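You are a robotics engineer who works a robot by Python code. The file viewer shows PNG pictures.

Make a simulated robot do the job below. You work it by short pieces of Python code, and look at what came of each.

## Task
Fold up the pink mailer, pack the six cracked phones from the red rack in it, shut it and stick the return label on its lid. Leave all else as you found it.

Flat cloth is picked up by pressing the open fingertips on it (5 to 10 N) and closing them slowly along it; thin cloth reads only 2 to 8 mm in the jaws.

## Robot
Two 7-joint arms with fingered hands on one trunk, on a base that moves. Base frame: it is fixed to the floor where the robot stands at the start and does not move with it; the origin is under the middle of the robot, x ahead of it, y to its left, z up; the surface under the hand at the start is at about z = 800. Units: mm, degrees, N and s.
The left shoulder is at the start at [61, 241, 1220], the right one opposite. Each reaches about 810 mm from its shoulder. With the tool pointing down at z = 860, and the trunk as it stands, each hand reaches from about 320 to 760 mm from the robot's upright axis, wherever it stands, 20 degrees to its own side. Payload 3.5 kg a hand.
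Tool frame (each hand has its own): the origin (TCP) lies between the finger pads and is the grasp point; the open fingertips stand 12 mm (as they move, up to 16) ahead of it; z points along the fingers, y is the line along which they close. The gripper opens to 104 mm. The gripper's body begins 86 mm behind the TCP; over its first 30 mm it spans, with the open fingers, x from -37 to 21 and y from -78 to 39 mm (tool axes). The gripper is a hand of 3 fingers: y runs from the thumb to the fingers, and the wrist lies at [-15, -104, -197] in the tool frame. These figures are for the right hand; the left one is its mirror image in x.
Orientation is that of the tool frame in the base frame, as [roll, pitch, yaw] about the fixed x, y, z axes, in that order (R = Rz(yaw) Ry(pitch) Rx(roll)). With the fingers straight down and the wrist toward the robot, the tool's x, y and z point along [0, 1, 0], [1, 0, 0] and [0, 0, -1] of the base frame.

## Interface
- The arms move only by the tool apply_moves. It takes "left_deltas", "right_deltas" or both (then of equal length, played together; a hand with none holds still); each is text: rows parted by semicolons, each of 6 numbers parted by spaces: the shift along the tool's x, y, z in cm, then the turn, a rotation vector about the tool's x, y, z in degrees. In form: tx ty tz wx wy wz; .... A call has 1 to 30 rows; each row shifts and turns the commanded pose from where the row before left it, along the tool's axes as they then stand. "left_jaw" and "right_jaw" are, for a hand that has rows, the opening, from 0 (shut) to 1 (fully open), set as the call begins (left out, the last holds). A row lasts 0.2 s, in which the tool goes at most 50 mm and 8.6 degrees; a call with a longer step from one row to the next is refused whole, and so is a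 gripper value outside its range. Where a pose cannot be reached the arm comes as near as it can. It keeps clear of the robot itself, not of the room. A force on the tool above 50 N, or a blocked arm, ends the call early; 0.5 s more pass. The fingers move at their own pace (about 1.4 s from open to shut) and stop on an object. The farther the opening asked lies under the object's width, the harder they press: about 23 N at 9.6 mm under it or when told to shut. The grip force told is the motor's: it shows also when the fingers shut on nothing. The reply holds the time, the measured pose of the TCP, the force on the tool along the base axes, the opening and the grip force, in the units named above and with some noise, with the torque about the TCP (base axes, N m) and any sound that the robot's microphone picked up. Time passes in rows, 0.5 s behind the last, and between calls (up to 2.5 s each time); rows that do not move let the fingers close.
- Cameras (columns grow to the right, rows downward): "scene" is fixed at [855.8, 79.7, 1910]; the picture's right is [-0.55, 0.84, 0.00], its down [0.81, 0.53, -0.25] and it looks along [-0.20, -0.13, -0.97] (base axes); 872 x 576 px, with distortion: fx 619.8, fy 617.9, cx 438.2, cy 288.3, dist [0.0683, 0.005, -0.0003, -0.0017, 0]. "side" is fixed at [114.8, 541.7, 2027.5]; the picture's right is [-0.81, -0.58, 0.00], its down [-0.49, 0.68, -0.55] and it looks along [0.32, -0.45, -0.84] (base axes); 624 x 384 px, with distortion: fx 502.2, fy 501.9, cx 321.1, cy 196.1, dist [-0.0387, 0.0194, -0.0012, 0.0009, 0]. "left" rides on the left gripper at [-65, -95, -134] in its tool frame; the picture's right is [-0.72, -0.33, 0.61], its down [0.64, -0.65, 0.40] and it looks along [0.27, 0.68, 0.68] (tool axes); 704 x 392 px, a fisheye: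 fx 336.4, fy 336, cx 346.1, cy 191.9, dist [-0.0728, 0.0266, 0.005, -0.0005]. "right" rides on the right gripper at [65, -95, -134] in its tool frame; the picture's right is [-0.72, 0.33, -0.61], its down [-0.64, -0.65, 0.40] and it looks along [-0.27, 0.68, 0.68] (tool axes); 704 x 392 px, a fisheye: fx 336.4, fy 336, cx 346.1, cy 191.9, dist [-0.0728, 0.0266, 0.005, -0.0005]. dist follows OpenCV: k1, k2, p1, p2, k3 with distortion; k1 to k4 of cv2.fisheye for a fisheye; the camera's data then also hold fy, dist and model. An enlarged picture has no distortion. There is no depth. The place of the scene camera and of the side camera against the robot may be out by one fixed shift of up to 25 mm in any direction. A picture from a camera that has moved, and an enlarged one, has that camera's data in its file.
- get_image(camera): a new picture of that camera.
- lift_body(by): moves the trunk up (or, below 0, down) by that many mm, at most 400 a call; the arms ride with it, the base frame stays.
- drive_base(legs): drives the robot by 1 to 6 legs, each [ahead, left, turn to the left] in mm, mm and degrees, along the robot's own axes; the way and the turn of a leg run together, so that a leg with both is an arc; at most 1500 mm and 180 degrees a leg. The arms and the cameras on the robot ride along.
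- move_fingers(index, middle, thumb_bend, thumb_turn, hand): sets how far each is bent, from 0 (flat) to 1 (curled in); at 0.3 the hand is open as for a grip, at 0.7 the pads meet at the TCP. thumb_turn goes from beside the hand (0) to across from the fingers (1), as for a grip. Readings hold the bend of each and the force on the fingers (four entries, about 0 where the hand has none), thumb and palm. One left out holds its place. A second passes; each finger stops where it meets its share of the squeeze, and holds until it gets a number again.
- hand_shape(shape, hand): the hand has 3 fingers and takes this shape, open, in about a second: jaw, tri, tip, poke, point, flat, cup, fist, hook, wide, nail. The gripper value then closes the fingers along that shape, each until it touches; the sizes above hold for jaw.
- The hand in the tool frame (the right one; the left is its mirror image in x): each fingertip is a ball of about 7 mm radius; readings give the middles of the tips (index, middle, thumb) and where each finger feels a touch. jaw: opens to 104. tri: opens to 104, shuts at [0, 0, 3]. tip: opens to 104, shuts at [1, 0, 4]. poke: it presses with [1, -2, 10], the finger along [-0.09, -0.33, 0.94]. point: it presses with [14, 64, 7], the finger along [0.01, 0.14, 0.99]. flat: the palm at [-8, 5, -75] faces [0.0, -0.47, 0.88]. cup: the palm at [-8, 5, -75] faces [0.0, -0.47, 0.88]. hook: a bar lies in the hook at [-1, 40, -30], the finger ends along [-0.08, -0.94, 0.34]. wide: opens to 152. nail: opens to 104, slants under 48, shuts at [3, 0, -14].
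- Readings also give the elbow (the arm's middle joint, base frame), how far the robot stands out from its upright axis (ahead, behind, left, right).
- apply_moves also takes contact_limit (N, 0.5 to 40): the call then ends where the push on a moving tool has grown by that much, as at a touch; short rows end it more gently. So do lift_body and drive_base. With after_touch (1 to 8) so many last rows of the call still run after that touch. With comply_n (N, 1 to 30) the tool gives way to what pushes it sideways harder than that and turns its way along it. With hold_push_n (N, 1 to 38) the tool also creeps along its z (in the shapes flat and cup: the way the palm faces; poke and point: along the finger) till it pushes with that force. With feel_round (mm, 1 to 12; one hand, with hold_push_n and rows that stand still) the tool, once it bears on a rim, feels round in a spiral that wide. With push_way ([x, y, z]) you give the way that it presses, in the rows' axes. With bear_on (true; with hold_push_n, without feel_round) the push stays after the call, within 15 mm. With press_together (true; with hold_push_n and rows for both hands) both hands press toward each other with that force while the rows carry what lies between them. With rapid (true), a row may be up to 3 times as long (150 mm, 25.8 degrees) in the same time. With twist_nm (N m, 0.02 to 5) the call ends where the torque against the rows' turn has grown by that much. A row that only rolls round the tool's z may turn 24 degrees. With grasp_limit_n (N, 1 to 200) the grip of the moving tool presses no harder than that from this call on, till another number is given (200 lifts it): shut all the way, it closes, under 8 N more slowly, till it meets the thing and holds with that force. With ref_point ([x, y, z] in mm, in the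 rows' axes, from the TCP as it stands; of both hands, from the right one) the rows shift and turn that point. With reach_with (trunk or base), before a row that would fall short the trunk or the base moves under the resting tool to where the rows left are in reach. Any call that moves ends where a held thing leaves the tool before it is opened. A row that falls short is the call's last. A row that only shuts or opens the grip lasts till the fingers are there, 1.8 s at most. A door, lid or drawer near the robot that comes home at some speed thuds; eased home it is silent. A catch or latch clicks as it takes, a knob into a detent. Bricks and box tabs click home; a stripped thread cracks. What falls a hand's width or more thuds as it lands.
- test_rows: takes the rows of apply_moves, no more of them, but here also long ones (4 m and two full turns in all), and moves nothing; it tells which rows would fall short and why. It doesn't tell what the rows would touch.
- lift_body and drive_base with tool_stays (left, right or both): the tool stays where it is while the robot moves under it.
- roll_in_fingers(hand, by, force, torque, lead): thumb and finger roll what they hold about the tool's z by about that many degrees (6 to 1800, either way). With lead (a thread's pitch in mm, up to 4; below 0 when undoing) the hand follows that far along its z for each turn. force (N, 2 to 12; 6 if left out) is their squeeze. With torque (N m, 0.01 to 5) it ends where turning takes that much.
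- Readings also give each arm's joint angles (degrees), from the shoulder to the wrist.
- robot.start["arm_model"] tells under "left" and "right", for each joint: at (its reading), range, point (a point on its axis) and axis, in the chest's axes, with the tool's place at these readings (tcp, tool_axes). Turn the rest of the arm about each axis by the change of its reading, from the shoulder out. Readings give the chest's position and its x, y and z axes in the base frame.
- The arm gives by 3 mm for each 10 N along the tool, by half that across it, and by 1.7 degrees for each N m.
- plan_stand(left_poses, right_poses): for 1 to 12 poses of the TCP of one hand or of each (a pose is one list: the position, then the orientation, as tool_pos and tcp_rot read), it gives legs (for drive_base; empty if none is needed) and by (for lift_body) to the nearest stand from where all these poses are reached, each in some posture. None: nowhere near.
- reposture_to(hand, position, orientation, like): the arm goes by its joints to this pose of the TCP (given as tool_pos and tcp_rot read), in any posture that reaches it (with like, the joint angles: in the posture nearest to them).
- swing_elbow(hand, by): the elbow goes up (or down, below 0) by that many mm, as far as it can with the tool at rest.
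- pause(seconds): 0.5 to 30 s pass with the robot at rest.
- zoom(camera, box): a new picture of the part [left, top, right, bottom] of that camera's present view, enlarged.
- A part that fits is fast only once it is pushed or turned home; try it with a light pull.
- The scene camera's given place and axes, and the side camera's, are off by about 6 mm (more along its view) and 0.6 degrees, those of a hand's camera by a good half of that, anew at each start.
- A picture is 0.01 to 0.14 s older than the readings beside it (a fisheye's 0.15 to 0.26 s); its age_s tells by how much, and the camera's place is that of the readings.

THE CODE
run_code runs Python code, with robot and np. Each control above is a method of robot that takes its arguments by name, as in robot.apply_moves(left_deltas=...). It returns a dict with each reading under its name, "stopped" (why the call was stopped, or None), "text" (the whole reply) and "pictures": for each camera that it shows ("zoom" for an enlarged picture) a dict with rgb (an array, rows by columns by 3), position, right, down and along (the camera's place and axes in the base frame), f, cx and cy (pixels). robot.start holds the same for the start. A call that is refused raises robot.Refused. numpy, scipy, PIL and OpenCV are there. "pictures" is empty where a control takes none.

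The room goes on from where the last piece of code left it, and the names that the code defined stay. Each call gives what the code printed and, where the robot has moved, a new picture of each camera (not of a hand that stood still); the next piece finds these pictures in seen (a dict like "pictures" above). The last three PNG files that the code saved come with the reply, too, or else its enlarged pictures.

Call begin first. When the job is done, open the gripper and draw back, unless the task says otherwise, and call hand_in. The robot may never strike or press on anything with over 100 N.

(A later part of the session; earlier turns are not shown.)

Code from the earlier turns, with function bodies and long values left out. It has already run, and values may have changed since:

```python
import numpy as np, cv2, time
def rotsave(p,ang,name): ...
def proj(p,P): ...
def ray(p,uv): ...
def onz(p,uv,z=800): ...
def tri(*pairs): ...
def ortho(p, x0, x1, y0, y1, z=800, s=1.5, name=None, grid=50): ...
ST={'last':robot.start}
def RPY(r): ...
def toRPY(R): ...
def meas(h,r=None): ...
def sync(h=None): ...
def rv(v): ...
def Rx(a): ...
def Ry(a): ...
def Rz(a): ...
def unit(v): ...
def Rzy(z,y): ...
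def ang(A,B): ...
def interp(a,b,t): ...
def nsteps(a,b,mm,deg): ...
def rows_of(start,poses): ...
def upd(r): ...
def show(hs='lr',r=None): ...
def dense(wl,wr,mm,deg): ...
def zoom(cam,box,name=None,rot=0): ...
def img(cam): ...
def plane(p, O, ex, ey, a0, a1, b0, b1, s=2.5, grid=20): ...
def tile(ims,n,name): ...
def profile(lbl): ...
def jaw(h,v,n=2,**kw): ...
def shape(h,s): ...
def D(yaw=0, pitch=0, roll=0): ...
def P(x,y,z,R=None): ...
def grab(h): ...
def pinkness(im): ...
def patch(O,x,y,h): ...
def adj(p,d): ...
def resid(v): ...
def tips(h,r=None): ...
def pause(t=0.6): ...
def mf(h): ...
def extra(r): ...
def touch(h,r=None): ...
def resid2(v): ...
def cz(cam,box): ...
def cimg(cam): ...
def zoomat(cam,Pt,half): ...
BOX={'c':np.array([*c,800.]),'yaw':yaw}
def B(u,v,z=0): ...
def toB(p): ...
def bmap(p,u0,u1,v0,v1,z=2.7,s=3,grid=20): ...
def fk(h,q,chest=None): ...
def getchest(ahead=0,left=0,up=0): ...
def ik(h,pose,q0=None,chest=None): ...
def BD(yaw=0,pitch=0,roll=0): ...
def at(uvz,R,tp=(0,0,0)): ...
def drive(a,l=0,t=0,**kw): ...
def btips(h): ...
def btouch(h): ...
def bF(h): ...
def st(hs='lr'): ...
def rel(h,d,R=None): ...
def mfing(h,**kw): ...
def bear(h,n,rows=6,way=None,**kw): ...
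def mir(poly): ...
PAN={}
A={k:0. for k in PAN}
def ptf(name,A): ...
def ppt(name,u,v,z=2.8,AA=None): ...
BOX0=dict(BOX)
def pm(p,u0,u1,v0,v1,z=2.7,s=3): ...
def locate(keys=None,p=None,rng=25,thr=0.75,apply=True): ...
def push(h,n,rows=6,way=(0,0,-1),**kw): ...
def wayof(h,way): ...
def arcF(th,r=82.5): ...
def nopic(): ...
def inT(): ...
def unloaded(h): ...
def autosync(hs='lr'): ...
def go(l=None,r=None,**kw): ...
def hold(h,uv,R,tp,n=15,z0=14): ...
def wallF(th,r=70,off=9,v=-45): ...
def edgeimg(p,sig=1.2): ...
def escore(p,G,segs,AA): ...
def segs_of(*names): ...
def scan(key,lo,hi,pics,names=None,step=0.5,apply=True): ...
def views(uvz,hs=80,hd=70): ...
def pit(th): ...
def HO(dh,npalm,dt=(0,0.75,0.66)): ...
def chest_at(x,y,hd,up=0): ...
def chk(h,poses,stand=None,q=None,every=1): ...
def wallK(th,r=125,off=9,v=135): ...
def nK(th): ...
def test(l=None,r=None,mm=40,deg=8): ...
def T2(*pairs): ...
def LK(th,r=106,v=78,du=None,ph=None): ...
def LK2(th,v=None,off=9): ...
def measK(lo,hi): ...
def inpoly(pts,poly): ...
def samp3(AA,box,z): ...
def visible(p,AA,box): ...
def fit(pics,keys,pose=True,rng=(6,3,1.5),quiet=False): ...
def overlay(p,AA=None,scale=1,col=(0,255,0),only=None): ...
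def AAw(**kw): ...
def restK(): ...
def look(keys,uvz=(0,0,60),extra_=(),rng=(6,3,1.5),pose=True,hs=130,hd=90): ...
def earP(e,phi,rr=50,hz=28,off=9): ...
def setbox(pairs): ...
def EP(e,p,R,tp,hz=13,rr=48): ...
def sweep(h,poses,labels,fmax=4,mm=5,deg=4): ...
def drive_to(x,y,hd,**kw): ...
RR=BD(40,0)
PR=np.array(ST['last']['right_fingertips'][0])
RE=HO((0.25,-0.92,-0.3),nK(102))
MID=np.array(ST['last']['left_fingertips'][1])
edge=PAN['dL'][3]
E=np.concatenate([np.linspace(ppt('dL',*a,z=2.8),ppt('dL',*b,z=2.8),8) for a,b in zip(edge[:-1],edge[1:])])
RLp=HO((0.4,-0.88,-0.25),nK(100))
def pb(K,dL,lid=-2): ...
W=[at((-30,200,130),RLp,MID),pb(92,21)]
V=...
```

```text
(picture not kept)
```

```python
RO=HO((0.05,-0.64,-0.77),(0,0.77,-0.64))
print((np.array(ST['last']['left_fingertips'])-MID)@RO.T@Rz(BOX['yaw']))
def EO(p,rr=40,hz=55,off=9): return at(ppt('eKL',69.3+hz,105.3+rr,z=1.4+off,AA=AAw(eKL=p)),RO,MID)
c=ppt('eKL',69.3+55,105.3+40,z=1.4+20); print(c)
W=[at((10,150,150),HO((0.2,-0.8,-0.55),nK(140)),MID),at(c+[0,0,55],RO,MID),at(c,RO,MID)]
if test(l=W+[EO(p) for p in (80,50,20,-18)]):
    go(l=W,mm=15,quiet=True); st('l')
    ph=[80,60,40,20,0,-12,-20]
    if sweep('l',[EO(p,rr=np.interp(p,[0,80],[48,40])) for p in ph],ph,fmax=2.5,mm=6):
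        go(l=[EO(15,48),rel('l',(-45,60,30))],mm=10,quiet=True)
        V=[zoomat('side',B(60,60,80),80),zoomat('scene',B(60,60,80),110),cimg('right')]; scan('K',55,85,V[:2],['lid','tuck','dR','eKR']); scan('eKL',-25,40,V); fit(V,['K','lid','dL','eKL'],rng=(3,1.5))
        tile([overlay(p) for p in V[:2]],2,'a.png')
```

```text
[[-23.9   7.5   6.5]
 [  0.6  -0.6   0.4]
 [-54.6  41.6  32.9]]
[46. 88. 66.]
['every row is in reach']
l tcp [ 32.6 194.1  63.9] tips [[22.7, 94.7, 73.5], [47.2, 86.6, 67.5], [-7.9, 128.8, 99.9]] F [-0.   0.6  0.7] ff [0.1, 0.4, 0.1, 0.0, 0.1, 0.1] touch [None, array([ 46.4, 112.7,  87.1]), None]
80 [ 0.  -0.6 -0.2] [0.0, 0.5, 0.1, 0.0, 0.0, 0.0] [None, [48.7, 123.0, 84.6], None]
60 [-0.3 -0.9  0.1] [0.0, 0.4, 0.1, 0.0, 0.1, 0.0] [None, [50.9, 135.2, 83.4], None]
40 [ 0.1 -0.9 -0.1] [0.1, 0.4, 0.1, 0.0, 0.0, 0.0] [None, [56.5, 146.5, 78.9], None]
20 [-0.5 -0.4  0.1] [0.0, 0.3, 0.0, 0.0, 0.0, 0.0] [None, [69.8, 147.3, 59.1], None]
0 [-0.5 -0.1  0.1] [0.1, 0.5, 0.0, 0.0, 0.1, 0.0] [None, [84.3, 153.4, 55.9], None]
-12 [ 0.3 -0.   0.4] [0.1, 0.3, 0.1, 0.0, 0.0, 0.0] [None, [93.5, 150.6, 53.1], None]
-20 [-1.4 -0.3 -0.4] [0.1, 1.6, 0.0, 0.0, 0.0, 0.0] [None, [97.9, 150.5, 50.9], None]
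K = 72.5 each [(72.5, 0.4), (72.5, 0.54)]
eKL = -1.0 each [(1.0, 0.58), (-6.0, 0.27), (-1.0, 0.53)]
fit {'K': 72.5, 'lid': -1.9, 'dL': 20.8, 'eKL': 2.0} moved [ 0.7 -0.1] -0.45
at 602 s; pictures: scene, left, side, a.png
```

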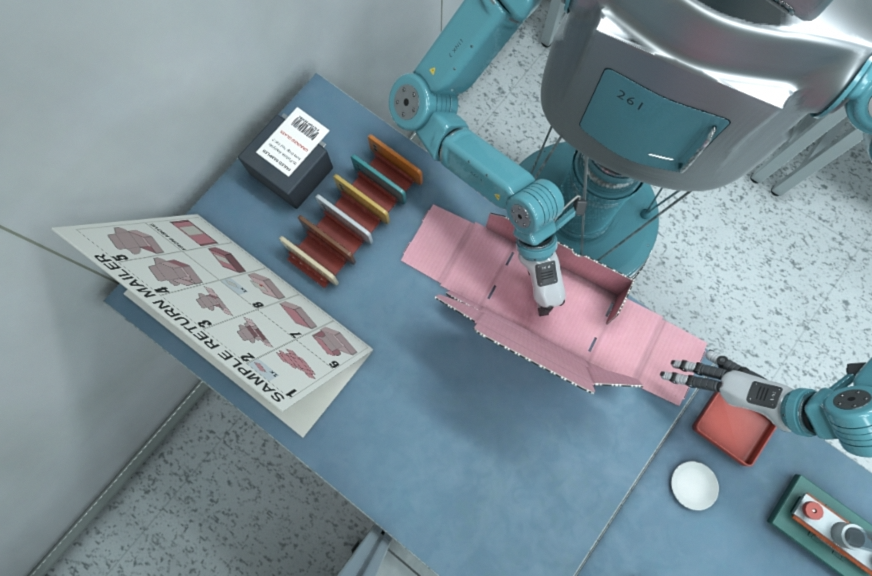

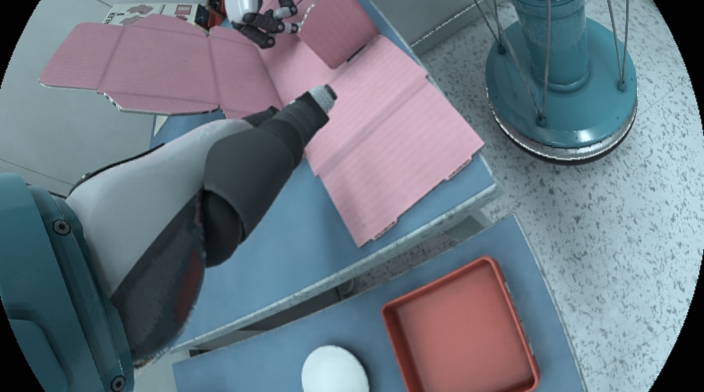

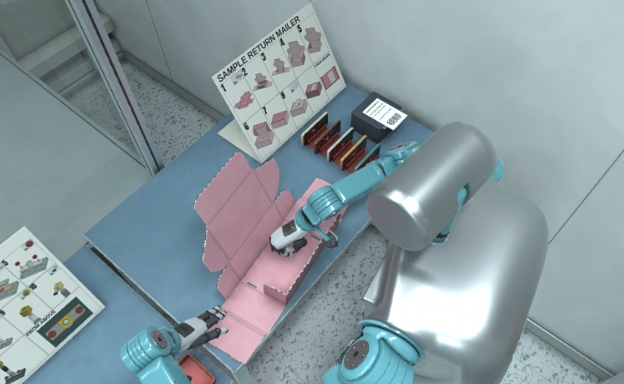

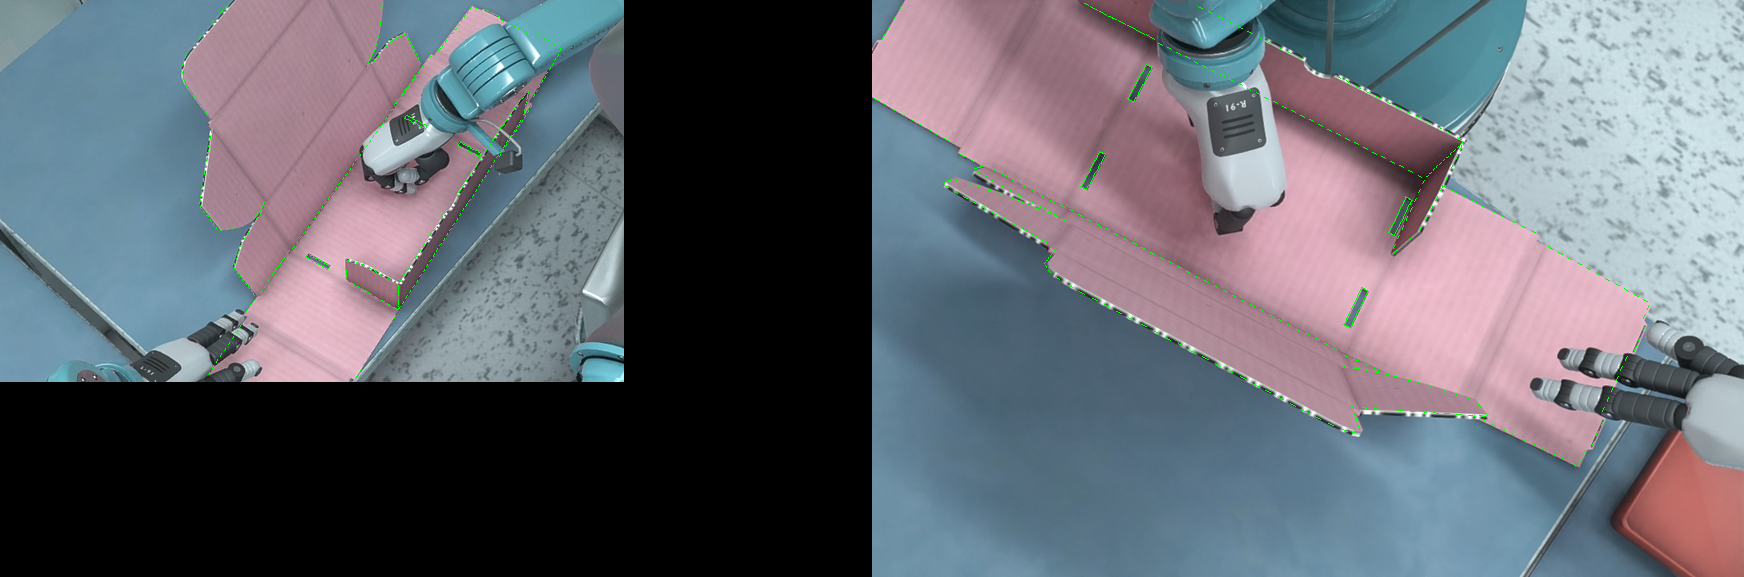

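```python
go(l=at((30,200,230),BD(-80,25)),quiet=True)
shape('l','jaw'); jaw('l',0.43,n=3); pause(3); print(ST['last']['left_fingertips'],ST['last']['left_bend'])
pause(3); print(ST['last']['left_fingertips'],ST['last']['left_bend'])
```

```text
[[-5.9, 28.9, 4.3], [10.8, 29.2, 4.0], [0.2, -29.7, 3.8]] [0.53, 0.53, 0.52, 1.0]
[[-5.9, 28.9, 4.3], [10.8, 29.2, 4.0], [0.2, -29.7, 3.8]] [0.53, 0.53, 0.52, 1.0]
at 613 s; pictures: scene, left, side
```

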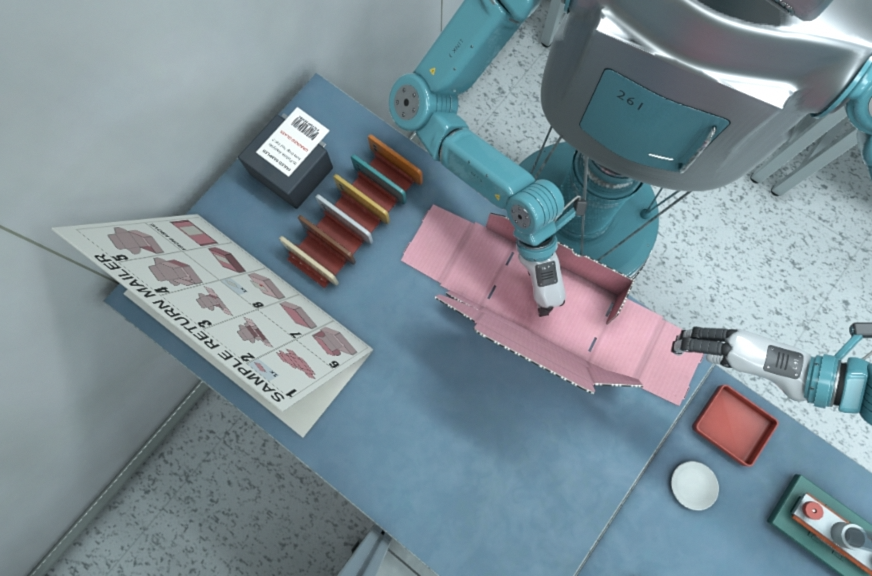

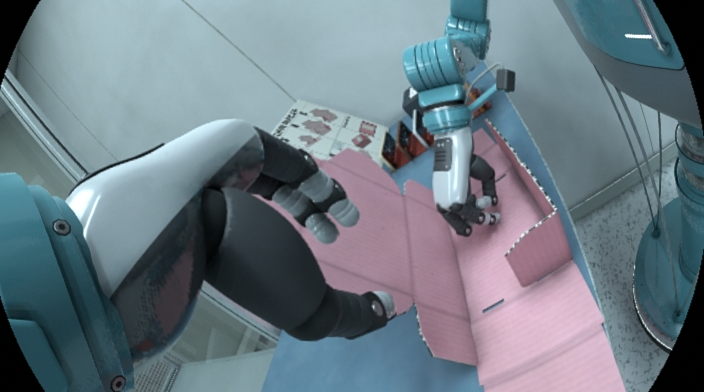

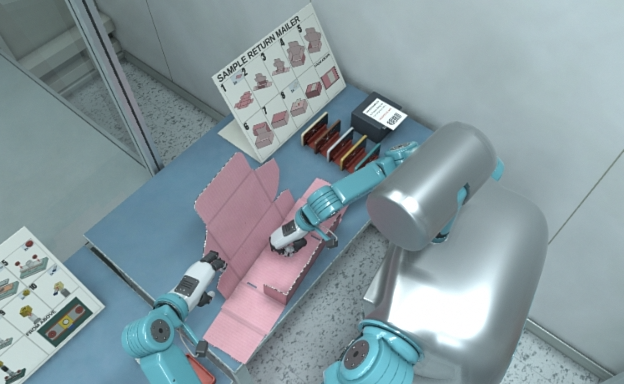

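```python
def frame2(a_t,b_t,a_w,b_w):
    def F(a,b): a=unit(a); b=np.asarray(b,float); b=unit(b-a*(a@b)); return np.stack([a,b,np.cross(a,b)],1)
    return F(a_w,b_w)@F(a_t,b_t).T
ft=np.array(ST['last']['left_fingertips']); mid_t=(ft[0]+ft[2])/2
def wrench(dL,gam,up=0):
    R,t=ptf('dL',AAw(dL=dL)); g=np.radians(gam); w=np.cos(g)*np.array([0.4,-0.917,0])+np.sin(g)*np.array([0,0,-1.])
    Rw=Rz(BOX['yaw'])@frame2(ft[0]-ft[2],(0,0,1),R@w,R@np.array([-0.917,-0.4,0]))
    return at(R@np.array([152+94+up,97.5+33+up*0.4,1.4])+t,Rw,mid_t)
W=[wrench(21,36,55),wrench(21,36)]
chk('l',W+[wrench(-14,18)])
if test(l=W+[wrench(21,18),wrench(-16,18)]):
    go(l=W[0],mm=20,quiet=True); go(l=W[1],mm=6,quiet=True); st('l')
    sweep('l',[wrench(21,22),wrench(12,18),wrench(0,18),wrench(-10,18),wrench(-17,18)],[21,12,0,-10,-17],fmax=3,deg=3)
    go(l=[wrench(0,22),wrench(0,36),wrench(0,36,55)],mm=6,deg=4,quiet=True)
    V=[zoomat('side',B(60,60,120),80),zoomat('scene',B(60,60,120),110),cimg('right')]; scan('K',55,85,V[:2],['lid','tuck','dR','eKR']); scan('dL',-25,30,V[:2]); fit(V,['K','lid','dL','eKL'],rng=(3,1.5))
    tile([overlay(p) for p in V[:2]],2,'a.png')
```

```text
l [127 153 230] err 0 0 q [ 64  33 -29  98  70 -86  24] elbow [-131  393  242] wrist [ 68 281 404]
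l [116 132 175] err 0 0 q [ 56  33 -31 101  65 -81  25] elbow [-149  390  211] wrist [ 57 260 349]
l [137 131 168] err 0 0 q [  71   15  -22   44   89 -101  -48] elbow [-82 306 257] wrist [196 306 295]
['every row is in reach']
l tcp [116.6 131.  175.6] tips [[140.3, 113.0, 174.3], [146.8, 126.9, 167.7], [88.9, 141.5, 171.9]] F [-0.7 -0.   0.4] ff [0.0, 0.1, 0.0, 0.1, 0.0, 0.0] touch None
21 [ 0.5 -1.1 -0.6] [0.0, 0.1, 0.0, 0.2, 0.0, 0.0] None
12 [ 0.2 -0.1 -0.4] [0.7, 0.0, 0.1, 0.0, 0.6, 0.0] [[132.5, 103.8, 179.7], None, [107.0, 155.3, 165.0]]
0 [ 0.7 -0.4 -0.6] [0.8, 0.1, 0.1, 0.0, 0.9, 0.1] [[132.3, 105.1, 180.1], None, [120.6, 158.7, 160.0]]
-10 [ 0.6  0.6 -0.7] [0.9, 0.1, 0.0, 0.0, 1.0, 0.0] [[134.3, 103.0, 178.1], None, [129.8, 157.3, 155.0]]
-17 [0.1 0.4 0.2] [0.5, 0.0, 0.1, 0.0, 0.6, 0.0] [[135.8, 103.5, 178.5], None, [137.6, 155.1, 153.1]]
K = 72.5 each [(72.5, 0.47), (72.5, 0.53)]
dL = -5.0 each [(-5.5, 0.75), (-5.0, 0.51)]
fit {'K': 72.5, 'lid': -1.9, 'dL': -4.6, 'eKL': 2.0} moved [ 0.4 -0. ] 0.15
at 628 s; pictures: scene, left, side, a.png
```

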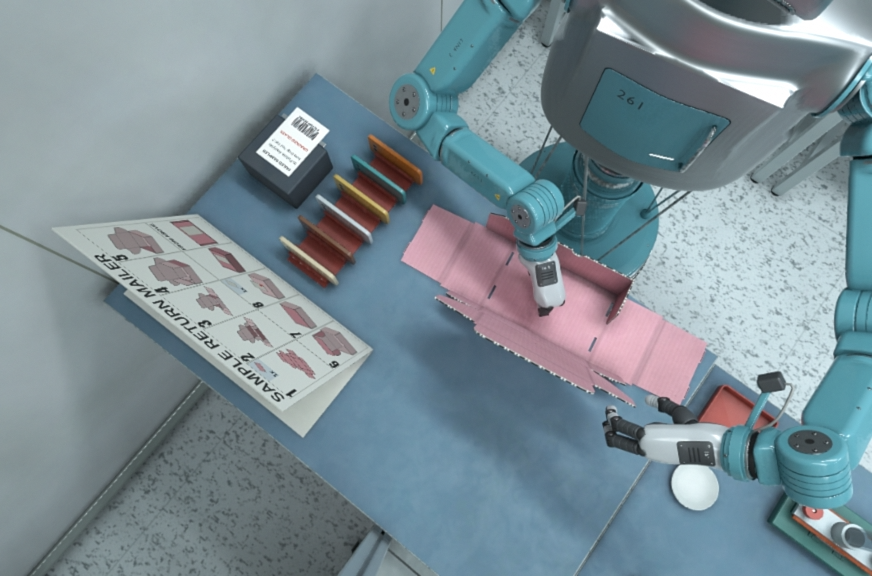

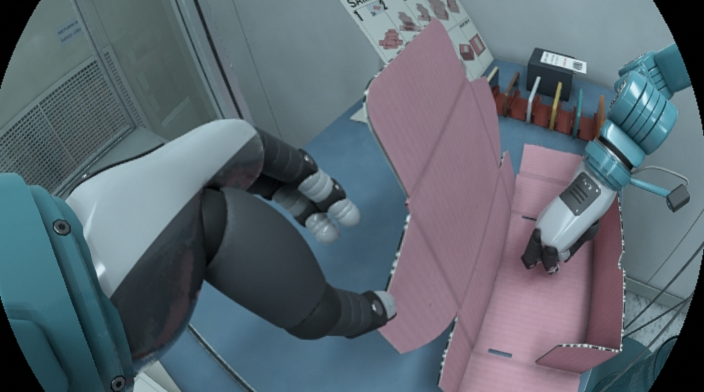

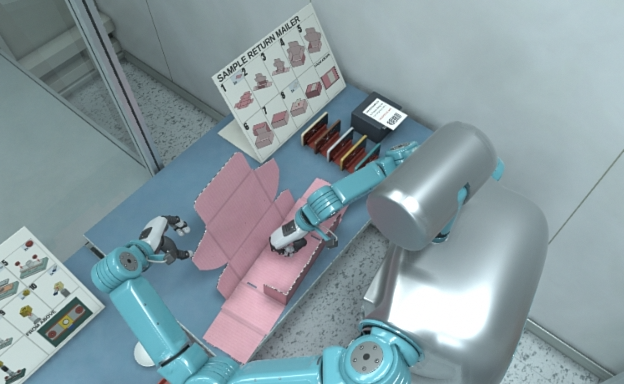

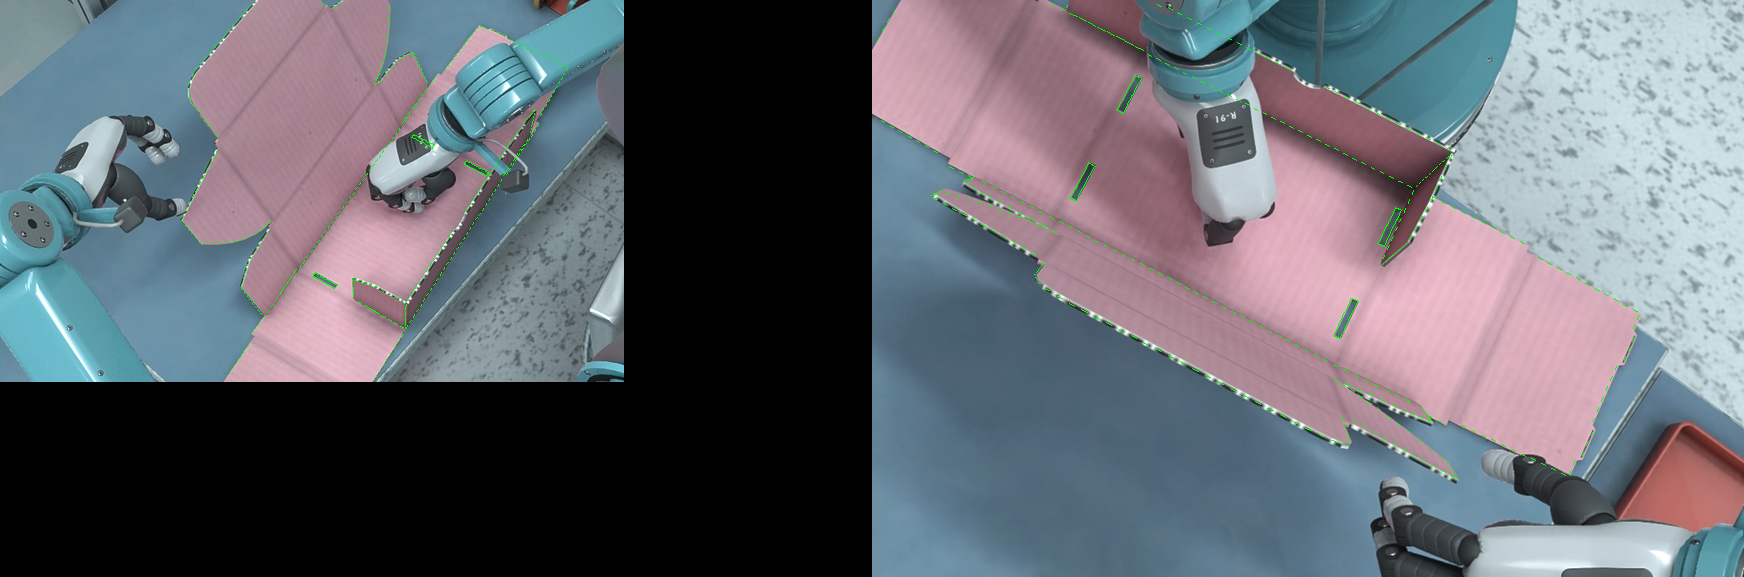

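```python
go(l=at((90,250,220),BD(-85,35)),quiet=True); shape('l','flat'); pause(1); MID=np.array(ST['last']['left_fingertips'][1]); print(ST['last']['left_fingertips'])
go(r=rel('r',(0,0,20)),quiet=True); sync('r'); RR=BD(45,12); PR=np.array(ST['last']['right_fingertips'][0])
go(r=[at((0,-25,125),BD(40,0),PR),at((10,-212,125),RR,PR),at((10,-212,50),RR,PR)],quiet=True); hold('r',(10,-212),RR,PR,n=15)
V=look(['K'],rng=(3,1.5))
def LK3(th,v=None,off=9):
    r=np.interp(th,[60,95],[125,160]); v=np.interp(th,[60,90],[72,55]) if v is None else v
    du=np.interp(th,[60,90,140],[-0.08,-0.15,-0.05]); dz=np.interp(th,[60,90,140],[-0.1,-0.15,-0.3]); ph=np.interp(th,[30,100,140],[12,85,110])
    return at(wallK(th,r,off,v),HO((du,-1,dz),nK(ph)),MID)
W=[at((120,205,150),HO((0.15,-1,-0.25),nK(70)),MID),at(wallK(63,128,9,180),HO((0.08,-1,-0.15),nK(48)),MID),LK3(63,120),LK3(65)]
chk('l',W)
ok=test(l=W+[LK3(t) for t in (80,100,124)]); nopic()
```

```text
[[-11.8, 95.7, -24.6], [10.6, 106.5, -19.7], [-42.2, 56.2, -47.5]]
[] None
fit {'K': 72.5} moved [-0.3  0.4] -0.15
l [ 35 249 201] err 0 0 q [ 48  48 -31  68 135 -92  22] elbow [-206  451  222] wrist [ 73 469 214]
l [ 74 232 185] err 0 0 q [ 54  37 -36  47 138 -99  34] elbow [-164  405  211] wrist [106 451 153]
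l [ 87 184 185] err 0 0 q [  65   23  -41   26  134 -110   29] elbow [-108  340  231] wrist [152 394 141]
l [ 82 134 187] err 0 0 q [  59   24  -40   42  135 -100   34] elbow [-123  342  208] wrist [150 343 146]
['every row is in reach']
at 640 s; pictures: scene, right, left, side, n.png
```

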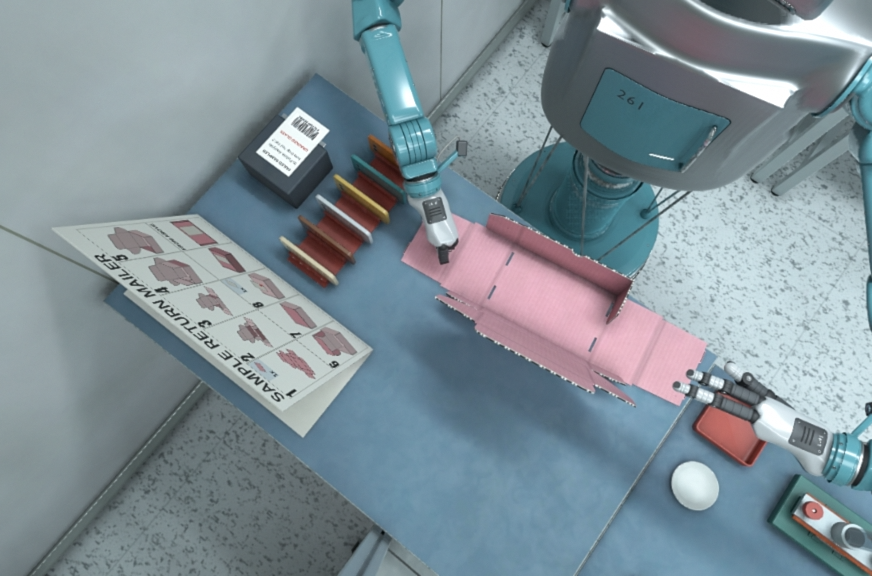

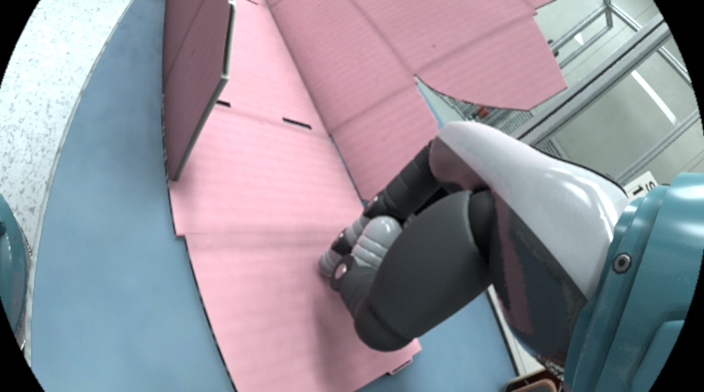

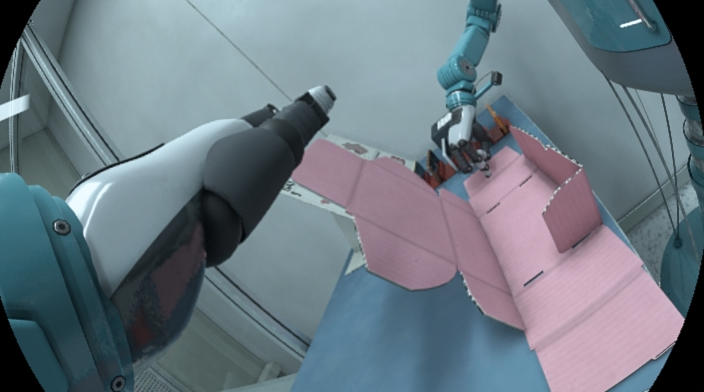

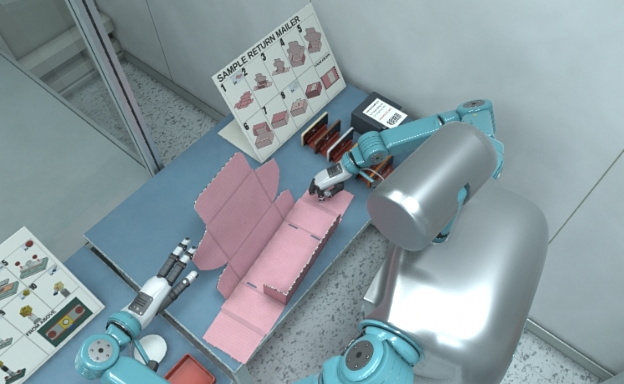

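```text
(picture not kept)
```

```python
print(ST['last']['stands out'])
go(l=W,mm=15,quiet=True); st('l')
sweep('l',[LK3(t) for t in (78,92,106,116,123)],(78,92,106,116,123),fmax=3,mm=8,deg=3)
def restK():
    go(l=[LK3(t) for t in (112,100,88,78,70)],mm=8,deg=4,quiet=True); pause(0.5)
    V=[zoomat('scene',B(40,0,80),150),zoomat('side',B(40,0,80),100)]; A['lid']=0; scan('K',78,104,V,['eKL','eKR','lid','tuck','dR','dL']); fit(V,['K','lid','dL','eKL','eKR'],rng=(3,1.5)); return V
V=restK(); tile([overlay(p) for p in V],2,'a.png')
```

```text
[573.0, 240.0, 510.0, 580.0]
l tcp [ 81.7 134.  186.3] tips [[145.8, 77.9, 134.9], [132.7, 69.8, 114.8], [162.3, 117.7, 166.3]] F [-0.5  0.4  0.9] ff [0.0, 0.0, 0.0, 0.1, 0.0, 0.0] touch None
78 [-0.4  0.9  0.3] [0.0, 0.0, 0.0, 0.0, 0.0, 0.0] None
92 [-0.1 -0.2  0. ] [0.0, 0.2, 0.0, 0.0, 0.0, 0.0] None
106 [ 0.5 -0.5  0.2] [0.0, 0.4, 0.0, 0.2, 0.1, 0.0] [None, [27.9, 54.1, 157.7], None]
116 [ 0.5 -0.2 -0.3] [0.0, 0.5, 0.0, 0.0, 0.0, 0.0] [None, [-1.3, 56.3, 145.4], None]
123 [1.  0.  0.3] [0.0, 0.9, 0.0, 0.0, 0.1, 0.0] [None, [-14.6, 55.6, 137.5], None]
K = 91.0 each [(78.0, 0.52), (90.5, 0.52)]
fit {'K': 91.0, 'lid': 0.4, 'dL': -1.2, 'eKL': 1.6, 'eKR': -1.9} moved [1.7 2.1] 0.3
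at 659 s; pictures: scene, left, side, a.png
```

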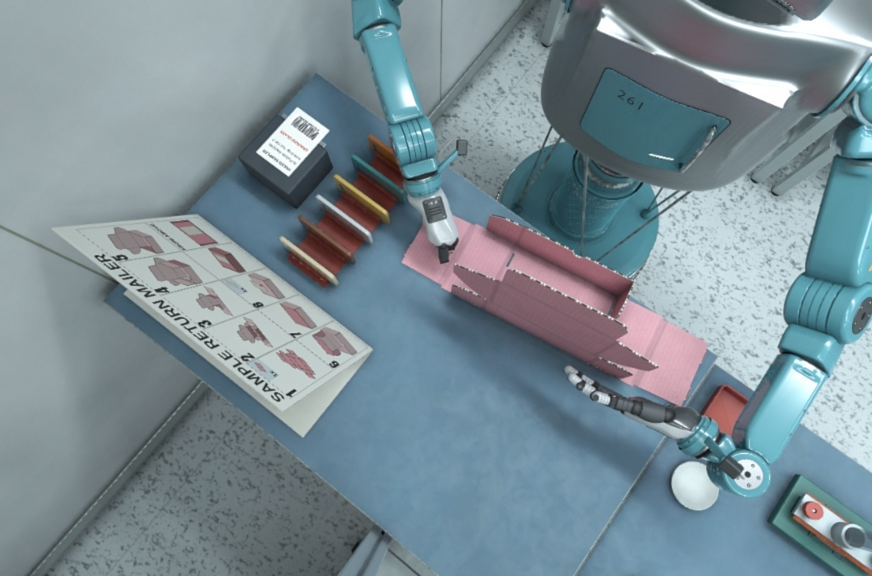

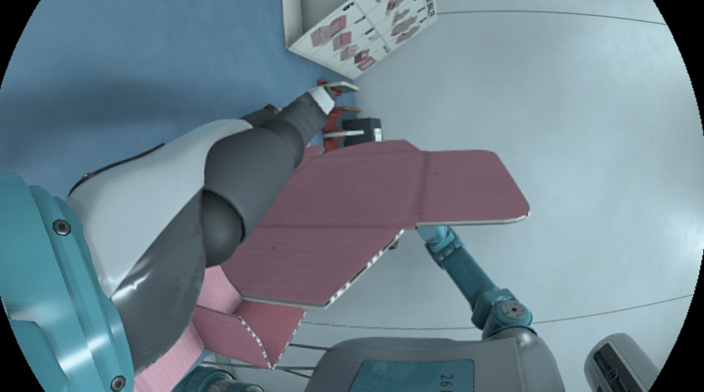

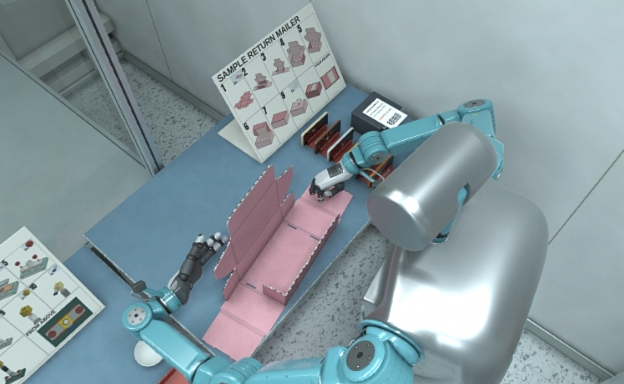

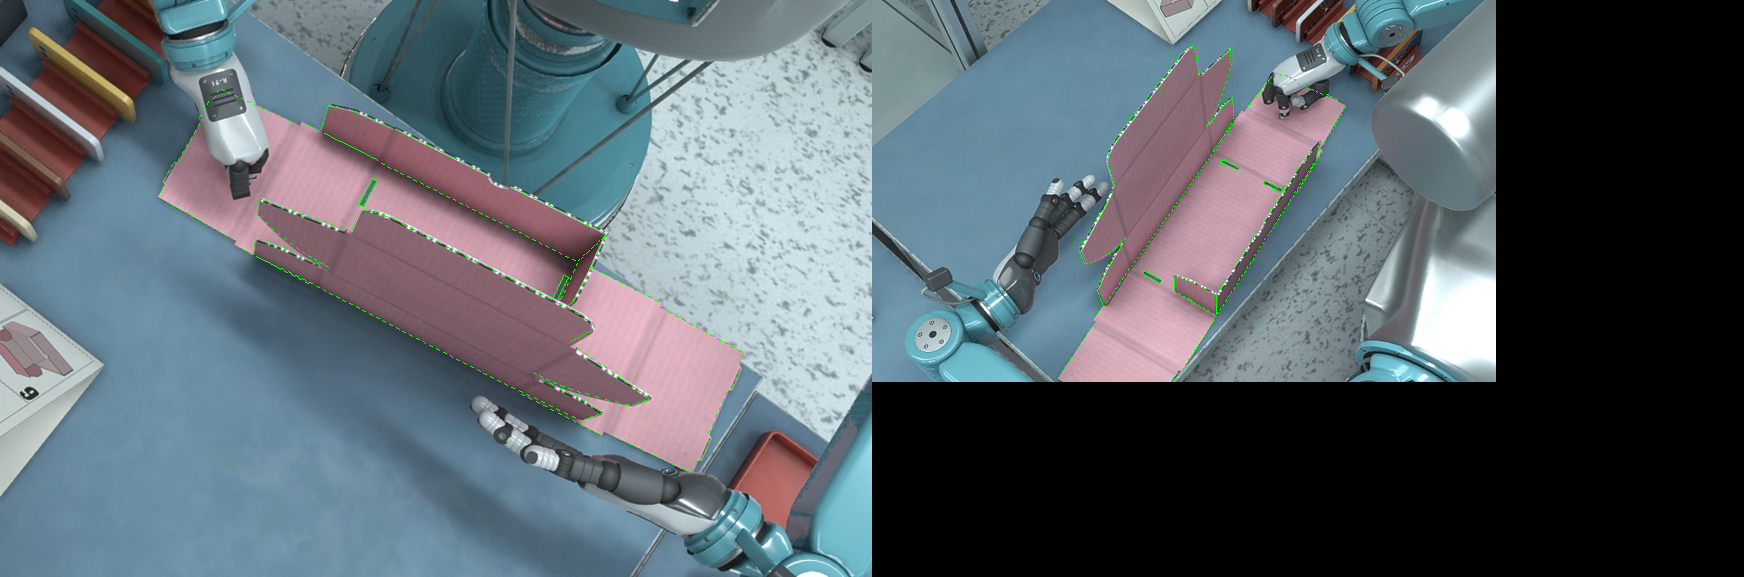

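```python
go(l=[LK3(66,120),at(wallK(66,128,9,180),HO((0.08,-1,-0.15),nK(48)),MID),at((110,200,70),HO((0.15,-0.92,-0.38),nK(62)),MID)],mm=20,quiet=True)
go(r=rel('r',(0,0,25)),quiet=True); sync('r'); RR=BD(40,0); PR=np.array(ST['last']['right_fingertips'][0])
go(r=[at((-5,-205,125),BD(42,8),PR),at((-8,-25,125),RR,PR),at((-8,-25,50),RR,PR)],quiet=True); hold('r',(-8,-25),RR,PR,n=14)
V=look(['K'],rng=(3,1.5))
def REk(p): return HO((0.1,-0.9,np.interp(p,[40,90],[-0.45,-0.33])),nK(np.interp(p,[45,100],[62,112])))
W=[at(earP('eKL',-15,48,25)+[8,30,0],REk(0),MID),EP('eKL',-12,REk(0),MID,hz=11)]
if test(l=W+[EP('eKL',p,REk(p),MID,hz=11) for p in (30,60,90,133)]):
    go(l=W,mm=12,quiet=True); st('l')
    ph=[10,25,40,55,70,85,100,112,124,132]
    if sweep('l',[EP('eKL',p,REk(p),MID,hz=11) for p in ph],ph,fmax=3.0):
        go(l=[EP('eKL',q,REk(120),MID,hz=11) for q in (118,100,85,72)]+[at(earP('eKL',72,48,13)+[0,50,25],REk(120),MID)],mm=8,quiet=True)
        V=[zoomat('side',B(20,60,60),70),cimg('right'),zoomat('scene',B(0,60,60),110)]; scan('K',80,95,V,['lid','tuck','dR','dL']); scan('eKL',70,115,V[:2]); fit(V,['K','F','eFL','eKL'],rng=(3,1.5))
        tile([overlay(p) for p in V[:2]],2,'a.png')
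```

```text
[] None
fit {'K': 91.0} moved [0. 0.] 0.0
['every row is in reach']
l tcp [  8.4 181.4  80.7] tips [[92.0, 149.4, 37.1], [86.2, 147.9, 12.2], [92.9, 176.3, 83.2]] F [ 0.4 -0.2  0.6] ff [0.0, 0.0, 0.0, 0.1, 0.0, 0.1] touch None
10 [ 0.1 -0.2 -0.2] [0.0, 0.0, 0.0, 0.0, 0.1, 0.0] None
25 [-0.2 -0.4 -0.1] [0.0, 0.3, 0.0, 0.1, 0.0, 0.0] [None, [51.5, 148.9, 12.6], None]
40 [0.8 0.5 0.7] [0.0, 0.6, 0.1, 0.0, 0.0, 0.0] [None, [39.8, 145.9, 10.4], None]
55 [ 0.5  0.3 -0.9] [0.0, 0.6, 0.0, 0.0, 0.1, 0.1] [None, [31.1, 133.5, 10.4], None]
70 [ 0.6  0.6 -0.3] [0.0, 0.7, 0.1, 0.0, 0.0, 0.0] [None, [24.3, 123.9, 11.8], None]
85 [0.  1.4 0.4] [0.1, 1.1, 0.0, 0.1, 0.1, 0.0] [None, [27.8, 108.1, 13.9], None]
100 [-0.1  1.5 -0.6] [0.1, 0.9, 0.0, 0.0, 0.1, 0.0] [None, [23.6, 96.8, 15.3], None]
112 [ 0.1  1.2 -1.1] [0.0, 0.7, 0.0, 0.0, 0.0, 0.0] [None, [25.1, 85.6, 12.8], None]
124 [-0.7 -0.   0.4] [0.1, 0.9, 0.0, 0.1, 0.0, 0.1] [None, [28.5, 78.0, 14.9], None]
132 [-0.3  0.6  1.2] [0.1, 1.2, 0.1, 0.1, 0.0, 0.1] [None, [32.9, 72.8, 8.8], None]
K = 85.5 each [(85.5, 0.3), (86.0, 0.06), (85.5, 0.56)]
eKL = 87.5 each [(87.5, 0.57), (87.0, 0.78)]
fit {'K': 85.5, 'F': 85.1, 'eFL': 89.4, 'eKL': 87.9} moved [0. 0.] 0.0
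at 689 s; pictures: scene, right, left, side, a.png
```

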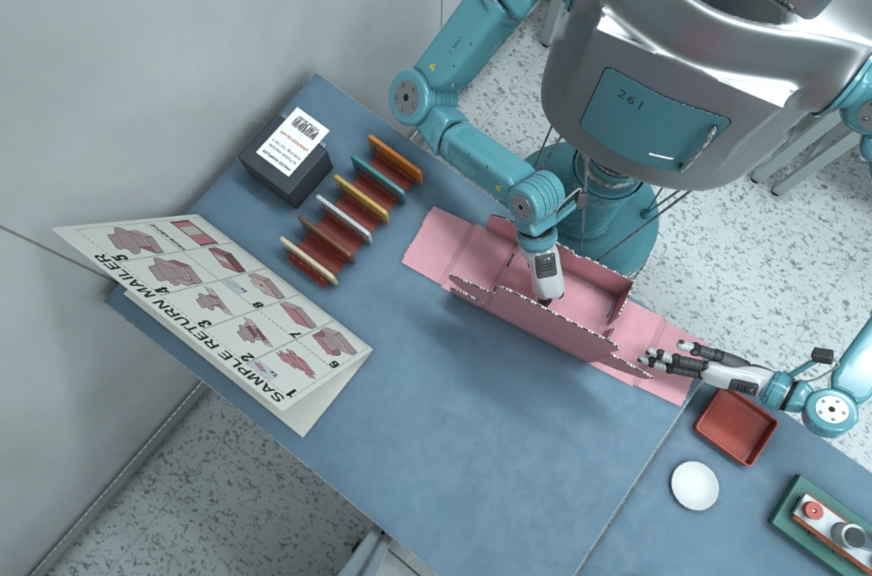

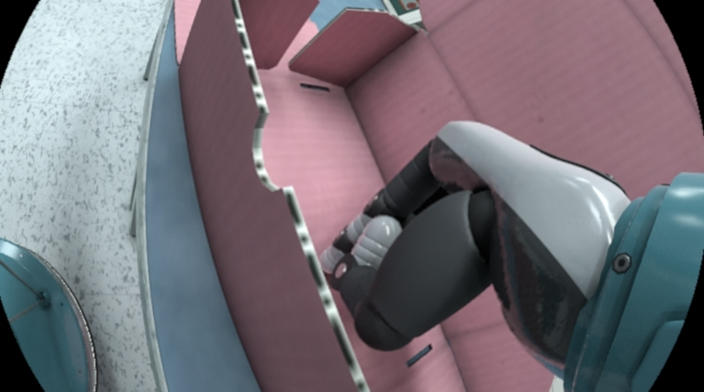

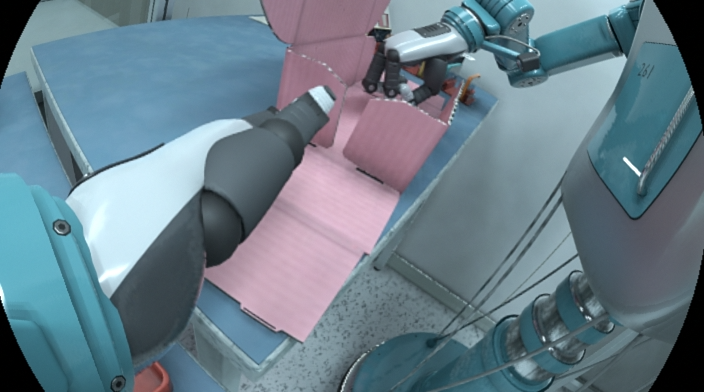

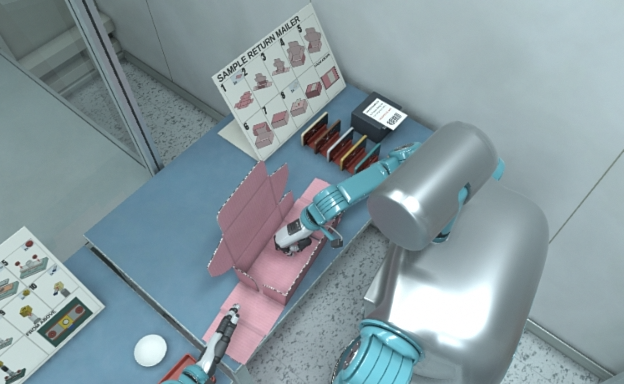

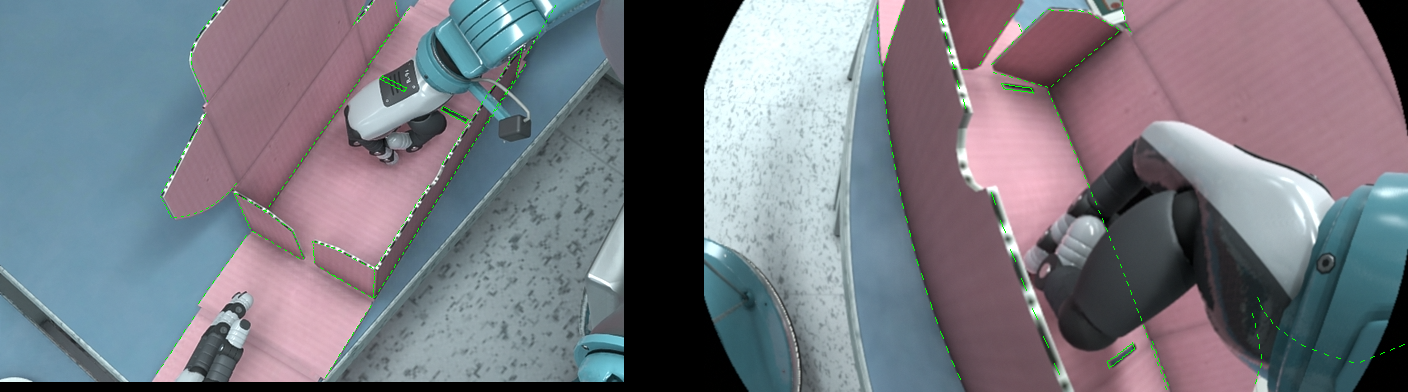

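```python
def toT(p): return np.round((np.asarray(p)-BOX0['c'])@Rz(BOX0['yaw']),1)
print(toT(B(-63.5,265)),toT(B(-69,109)),toT(B(63,279)))
go(r=rel('r',(0,0,20)),quiet=True); sync('r'); go(r=at((-10,-45,35),RR,PR),quiet=True)
RO=HO((0.55,-0.35,-0.77),(-0.7,0.35,-0.64))
print((np.array(ST['last']['left_fingertips'])-MID)@RO.T@Rz(BOX['yaw']))
W=[at((40,215,70),HO((0.3,-0.8,-0.5),nK(150)),MID),at((82,240,50),RO,MID),at((82,240,16),RO,MID)]
if test(l=W):
    go(l=W,mm=20,quiet=True); sync('l'); go(l=at((82,240,7),RO,MID),mm=3,quiet=True); st('l')
    go(l=at((54,240,7),RO,MID),mm=4,quiet=True); st('l')
    go(l=[rel('l',(6,0,30)),rel('l',(-30,20,80))],quiet=True)
    V=look(['K','F'],rng=(10,6,3,1.5),hs=160,hd=110); print(inT(),toT(B(-63.5,265)),toT(B(-69,109)))
    tile([overlay(p) for p in V[:2]],2,'a.png')
```

```text
[-205.2  237.3    0. ] [-185.1   82.5    0. ] [-82.7 271.8   0. ]
[[-19.  -15.2   6.8]
 [ -0.1   1.3   0. ]
 [-62.9 -21.3  37.6]]
['every row is in reach']
l tcp [-19.2 284.    4.3] tips [[61.4, 225.3, 14.3], [80.4, 241.6, 7.6], [17.4, 219.3, 45.0]] F [ 0.4 -0.   0.2] ff [0.1, 0.1, 0.0, 0.1, 0.0, 0.1] touch None
l tcp [-46.7 283.5   6.3] tips [[33.8, 224.8, 16.4], [53.0, 239.9, 10.7], [-10.3, 218.9, 47.1]] F [0.9 0.9 0.2] ff [0.0, 0.2, 0.0, 0.1, 0.0, 0.1] touch None
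fit {'K': 85.1, 'F': 85.2} moved [-4.3 -2.5] 2.55
(array([-102.9,  -16.8,    0. ]), np.float64(11.99)) [-220.1  229.2    0. ] [-193.1   75.4    0. ]
at 699 s; pictures: scene, right, left, side, a.png
```

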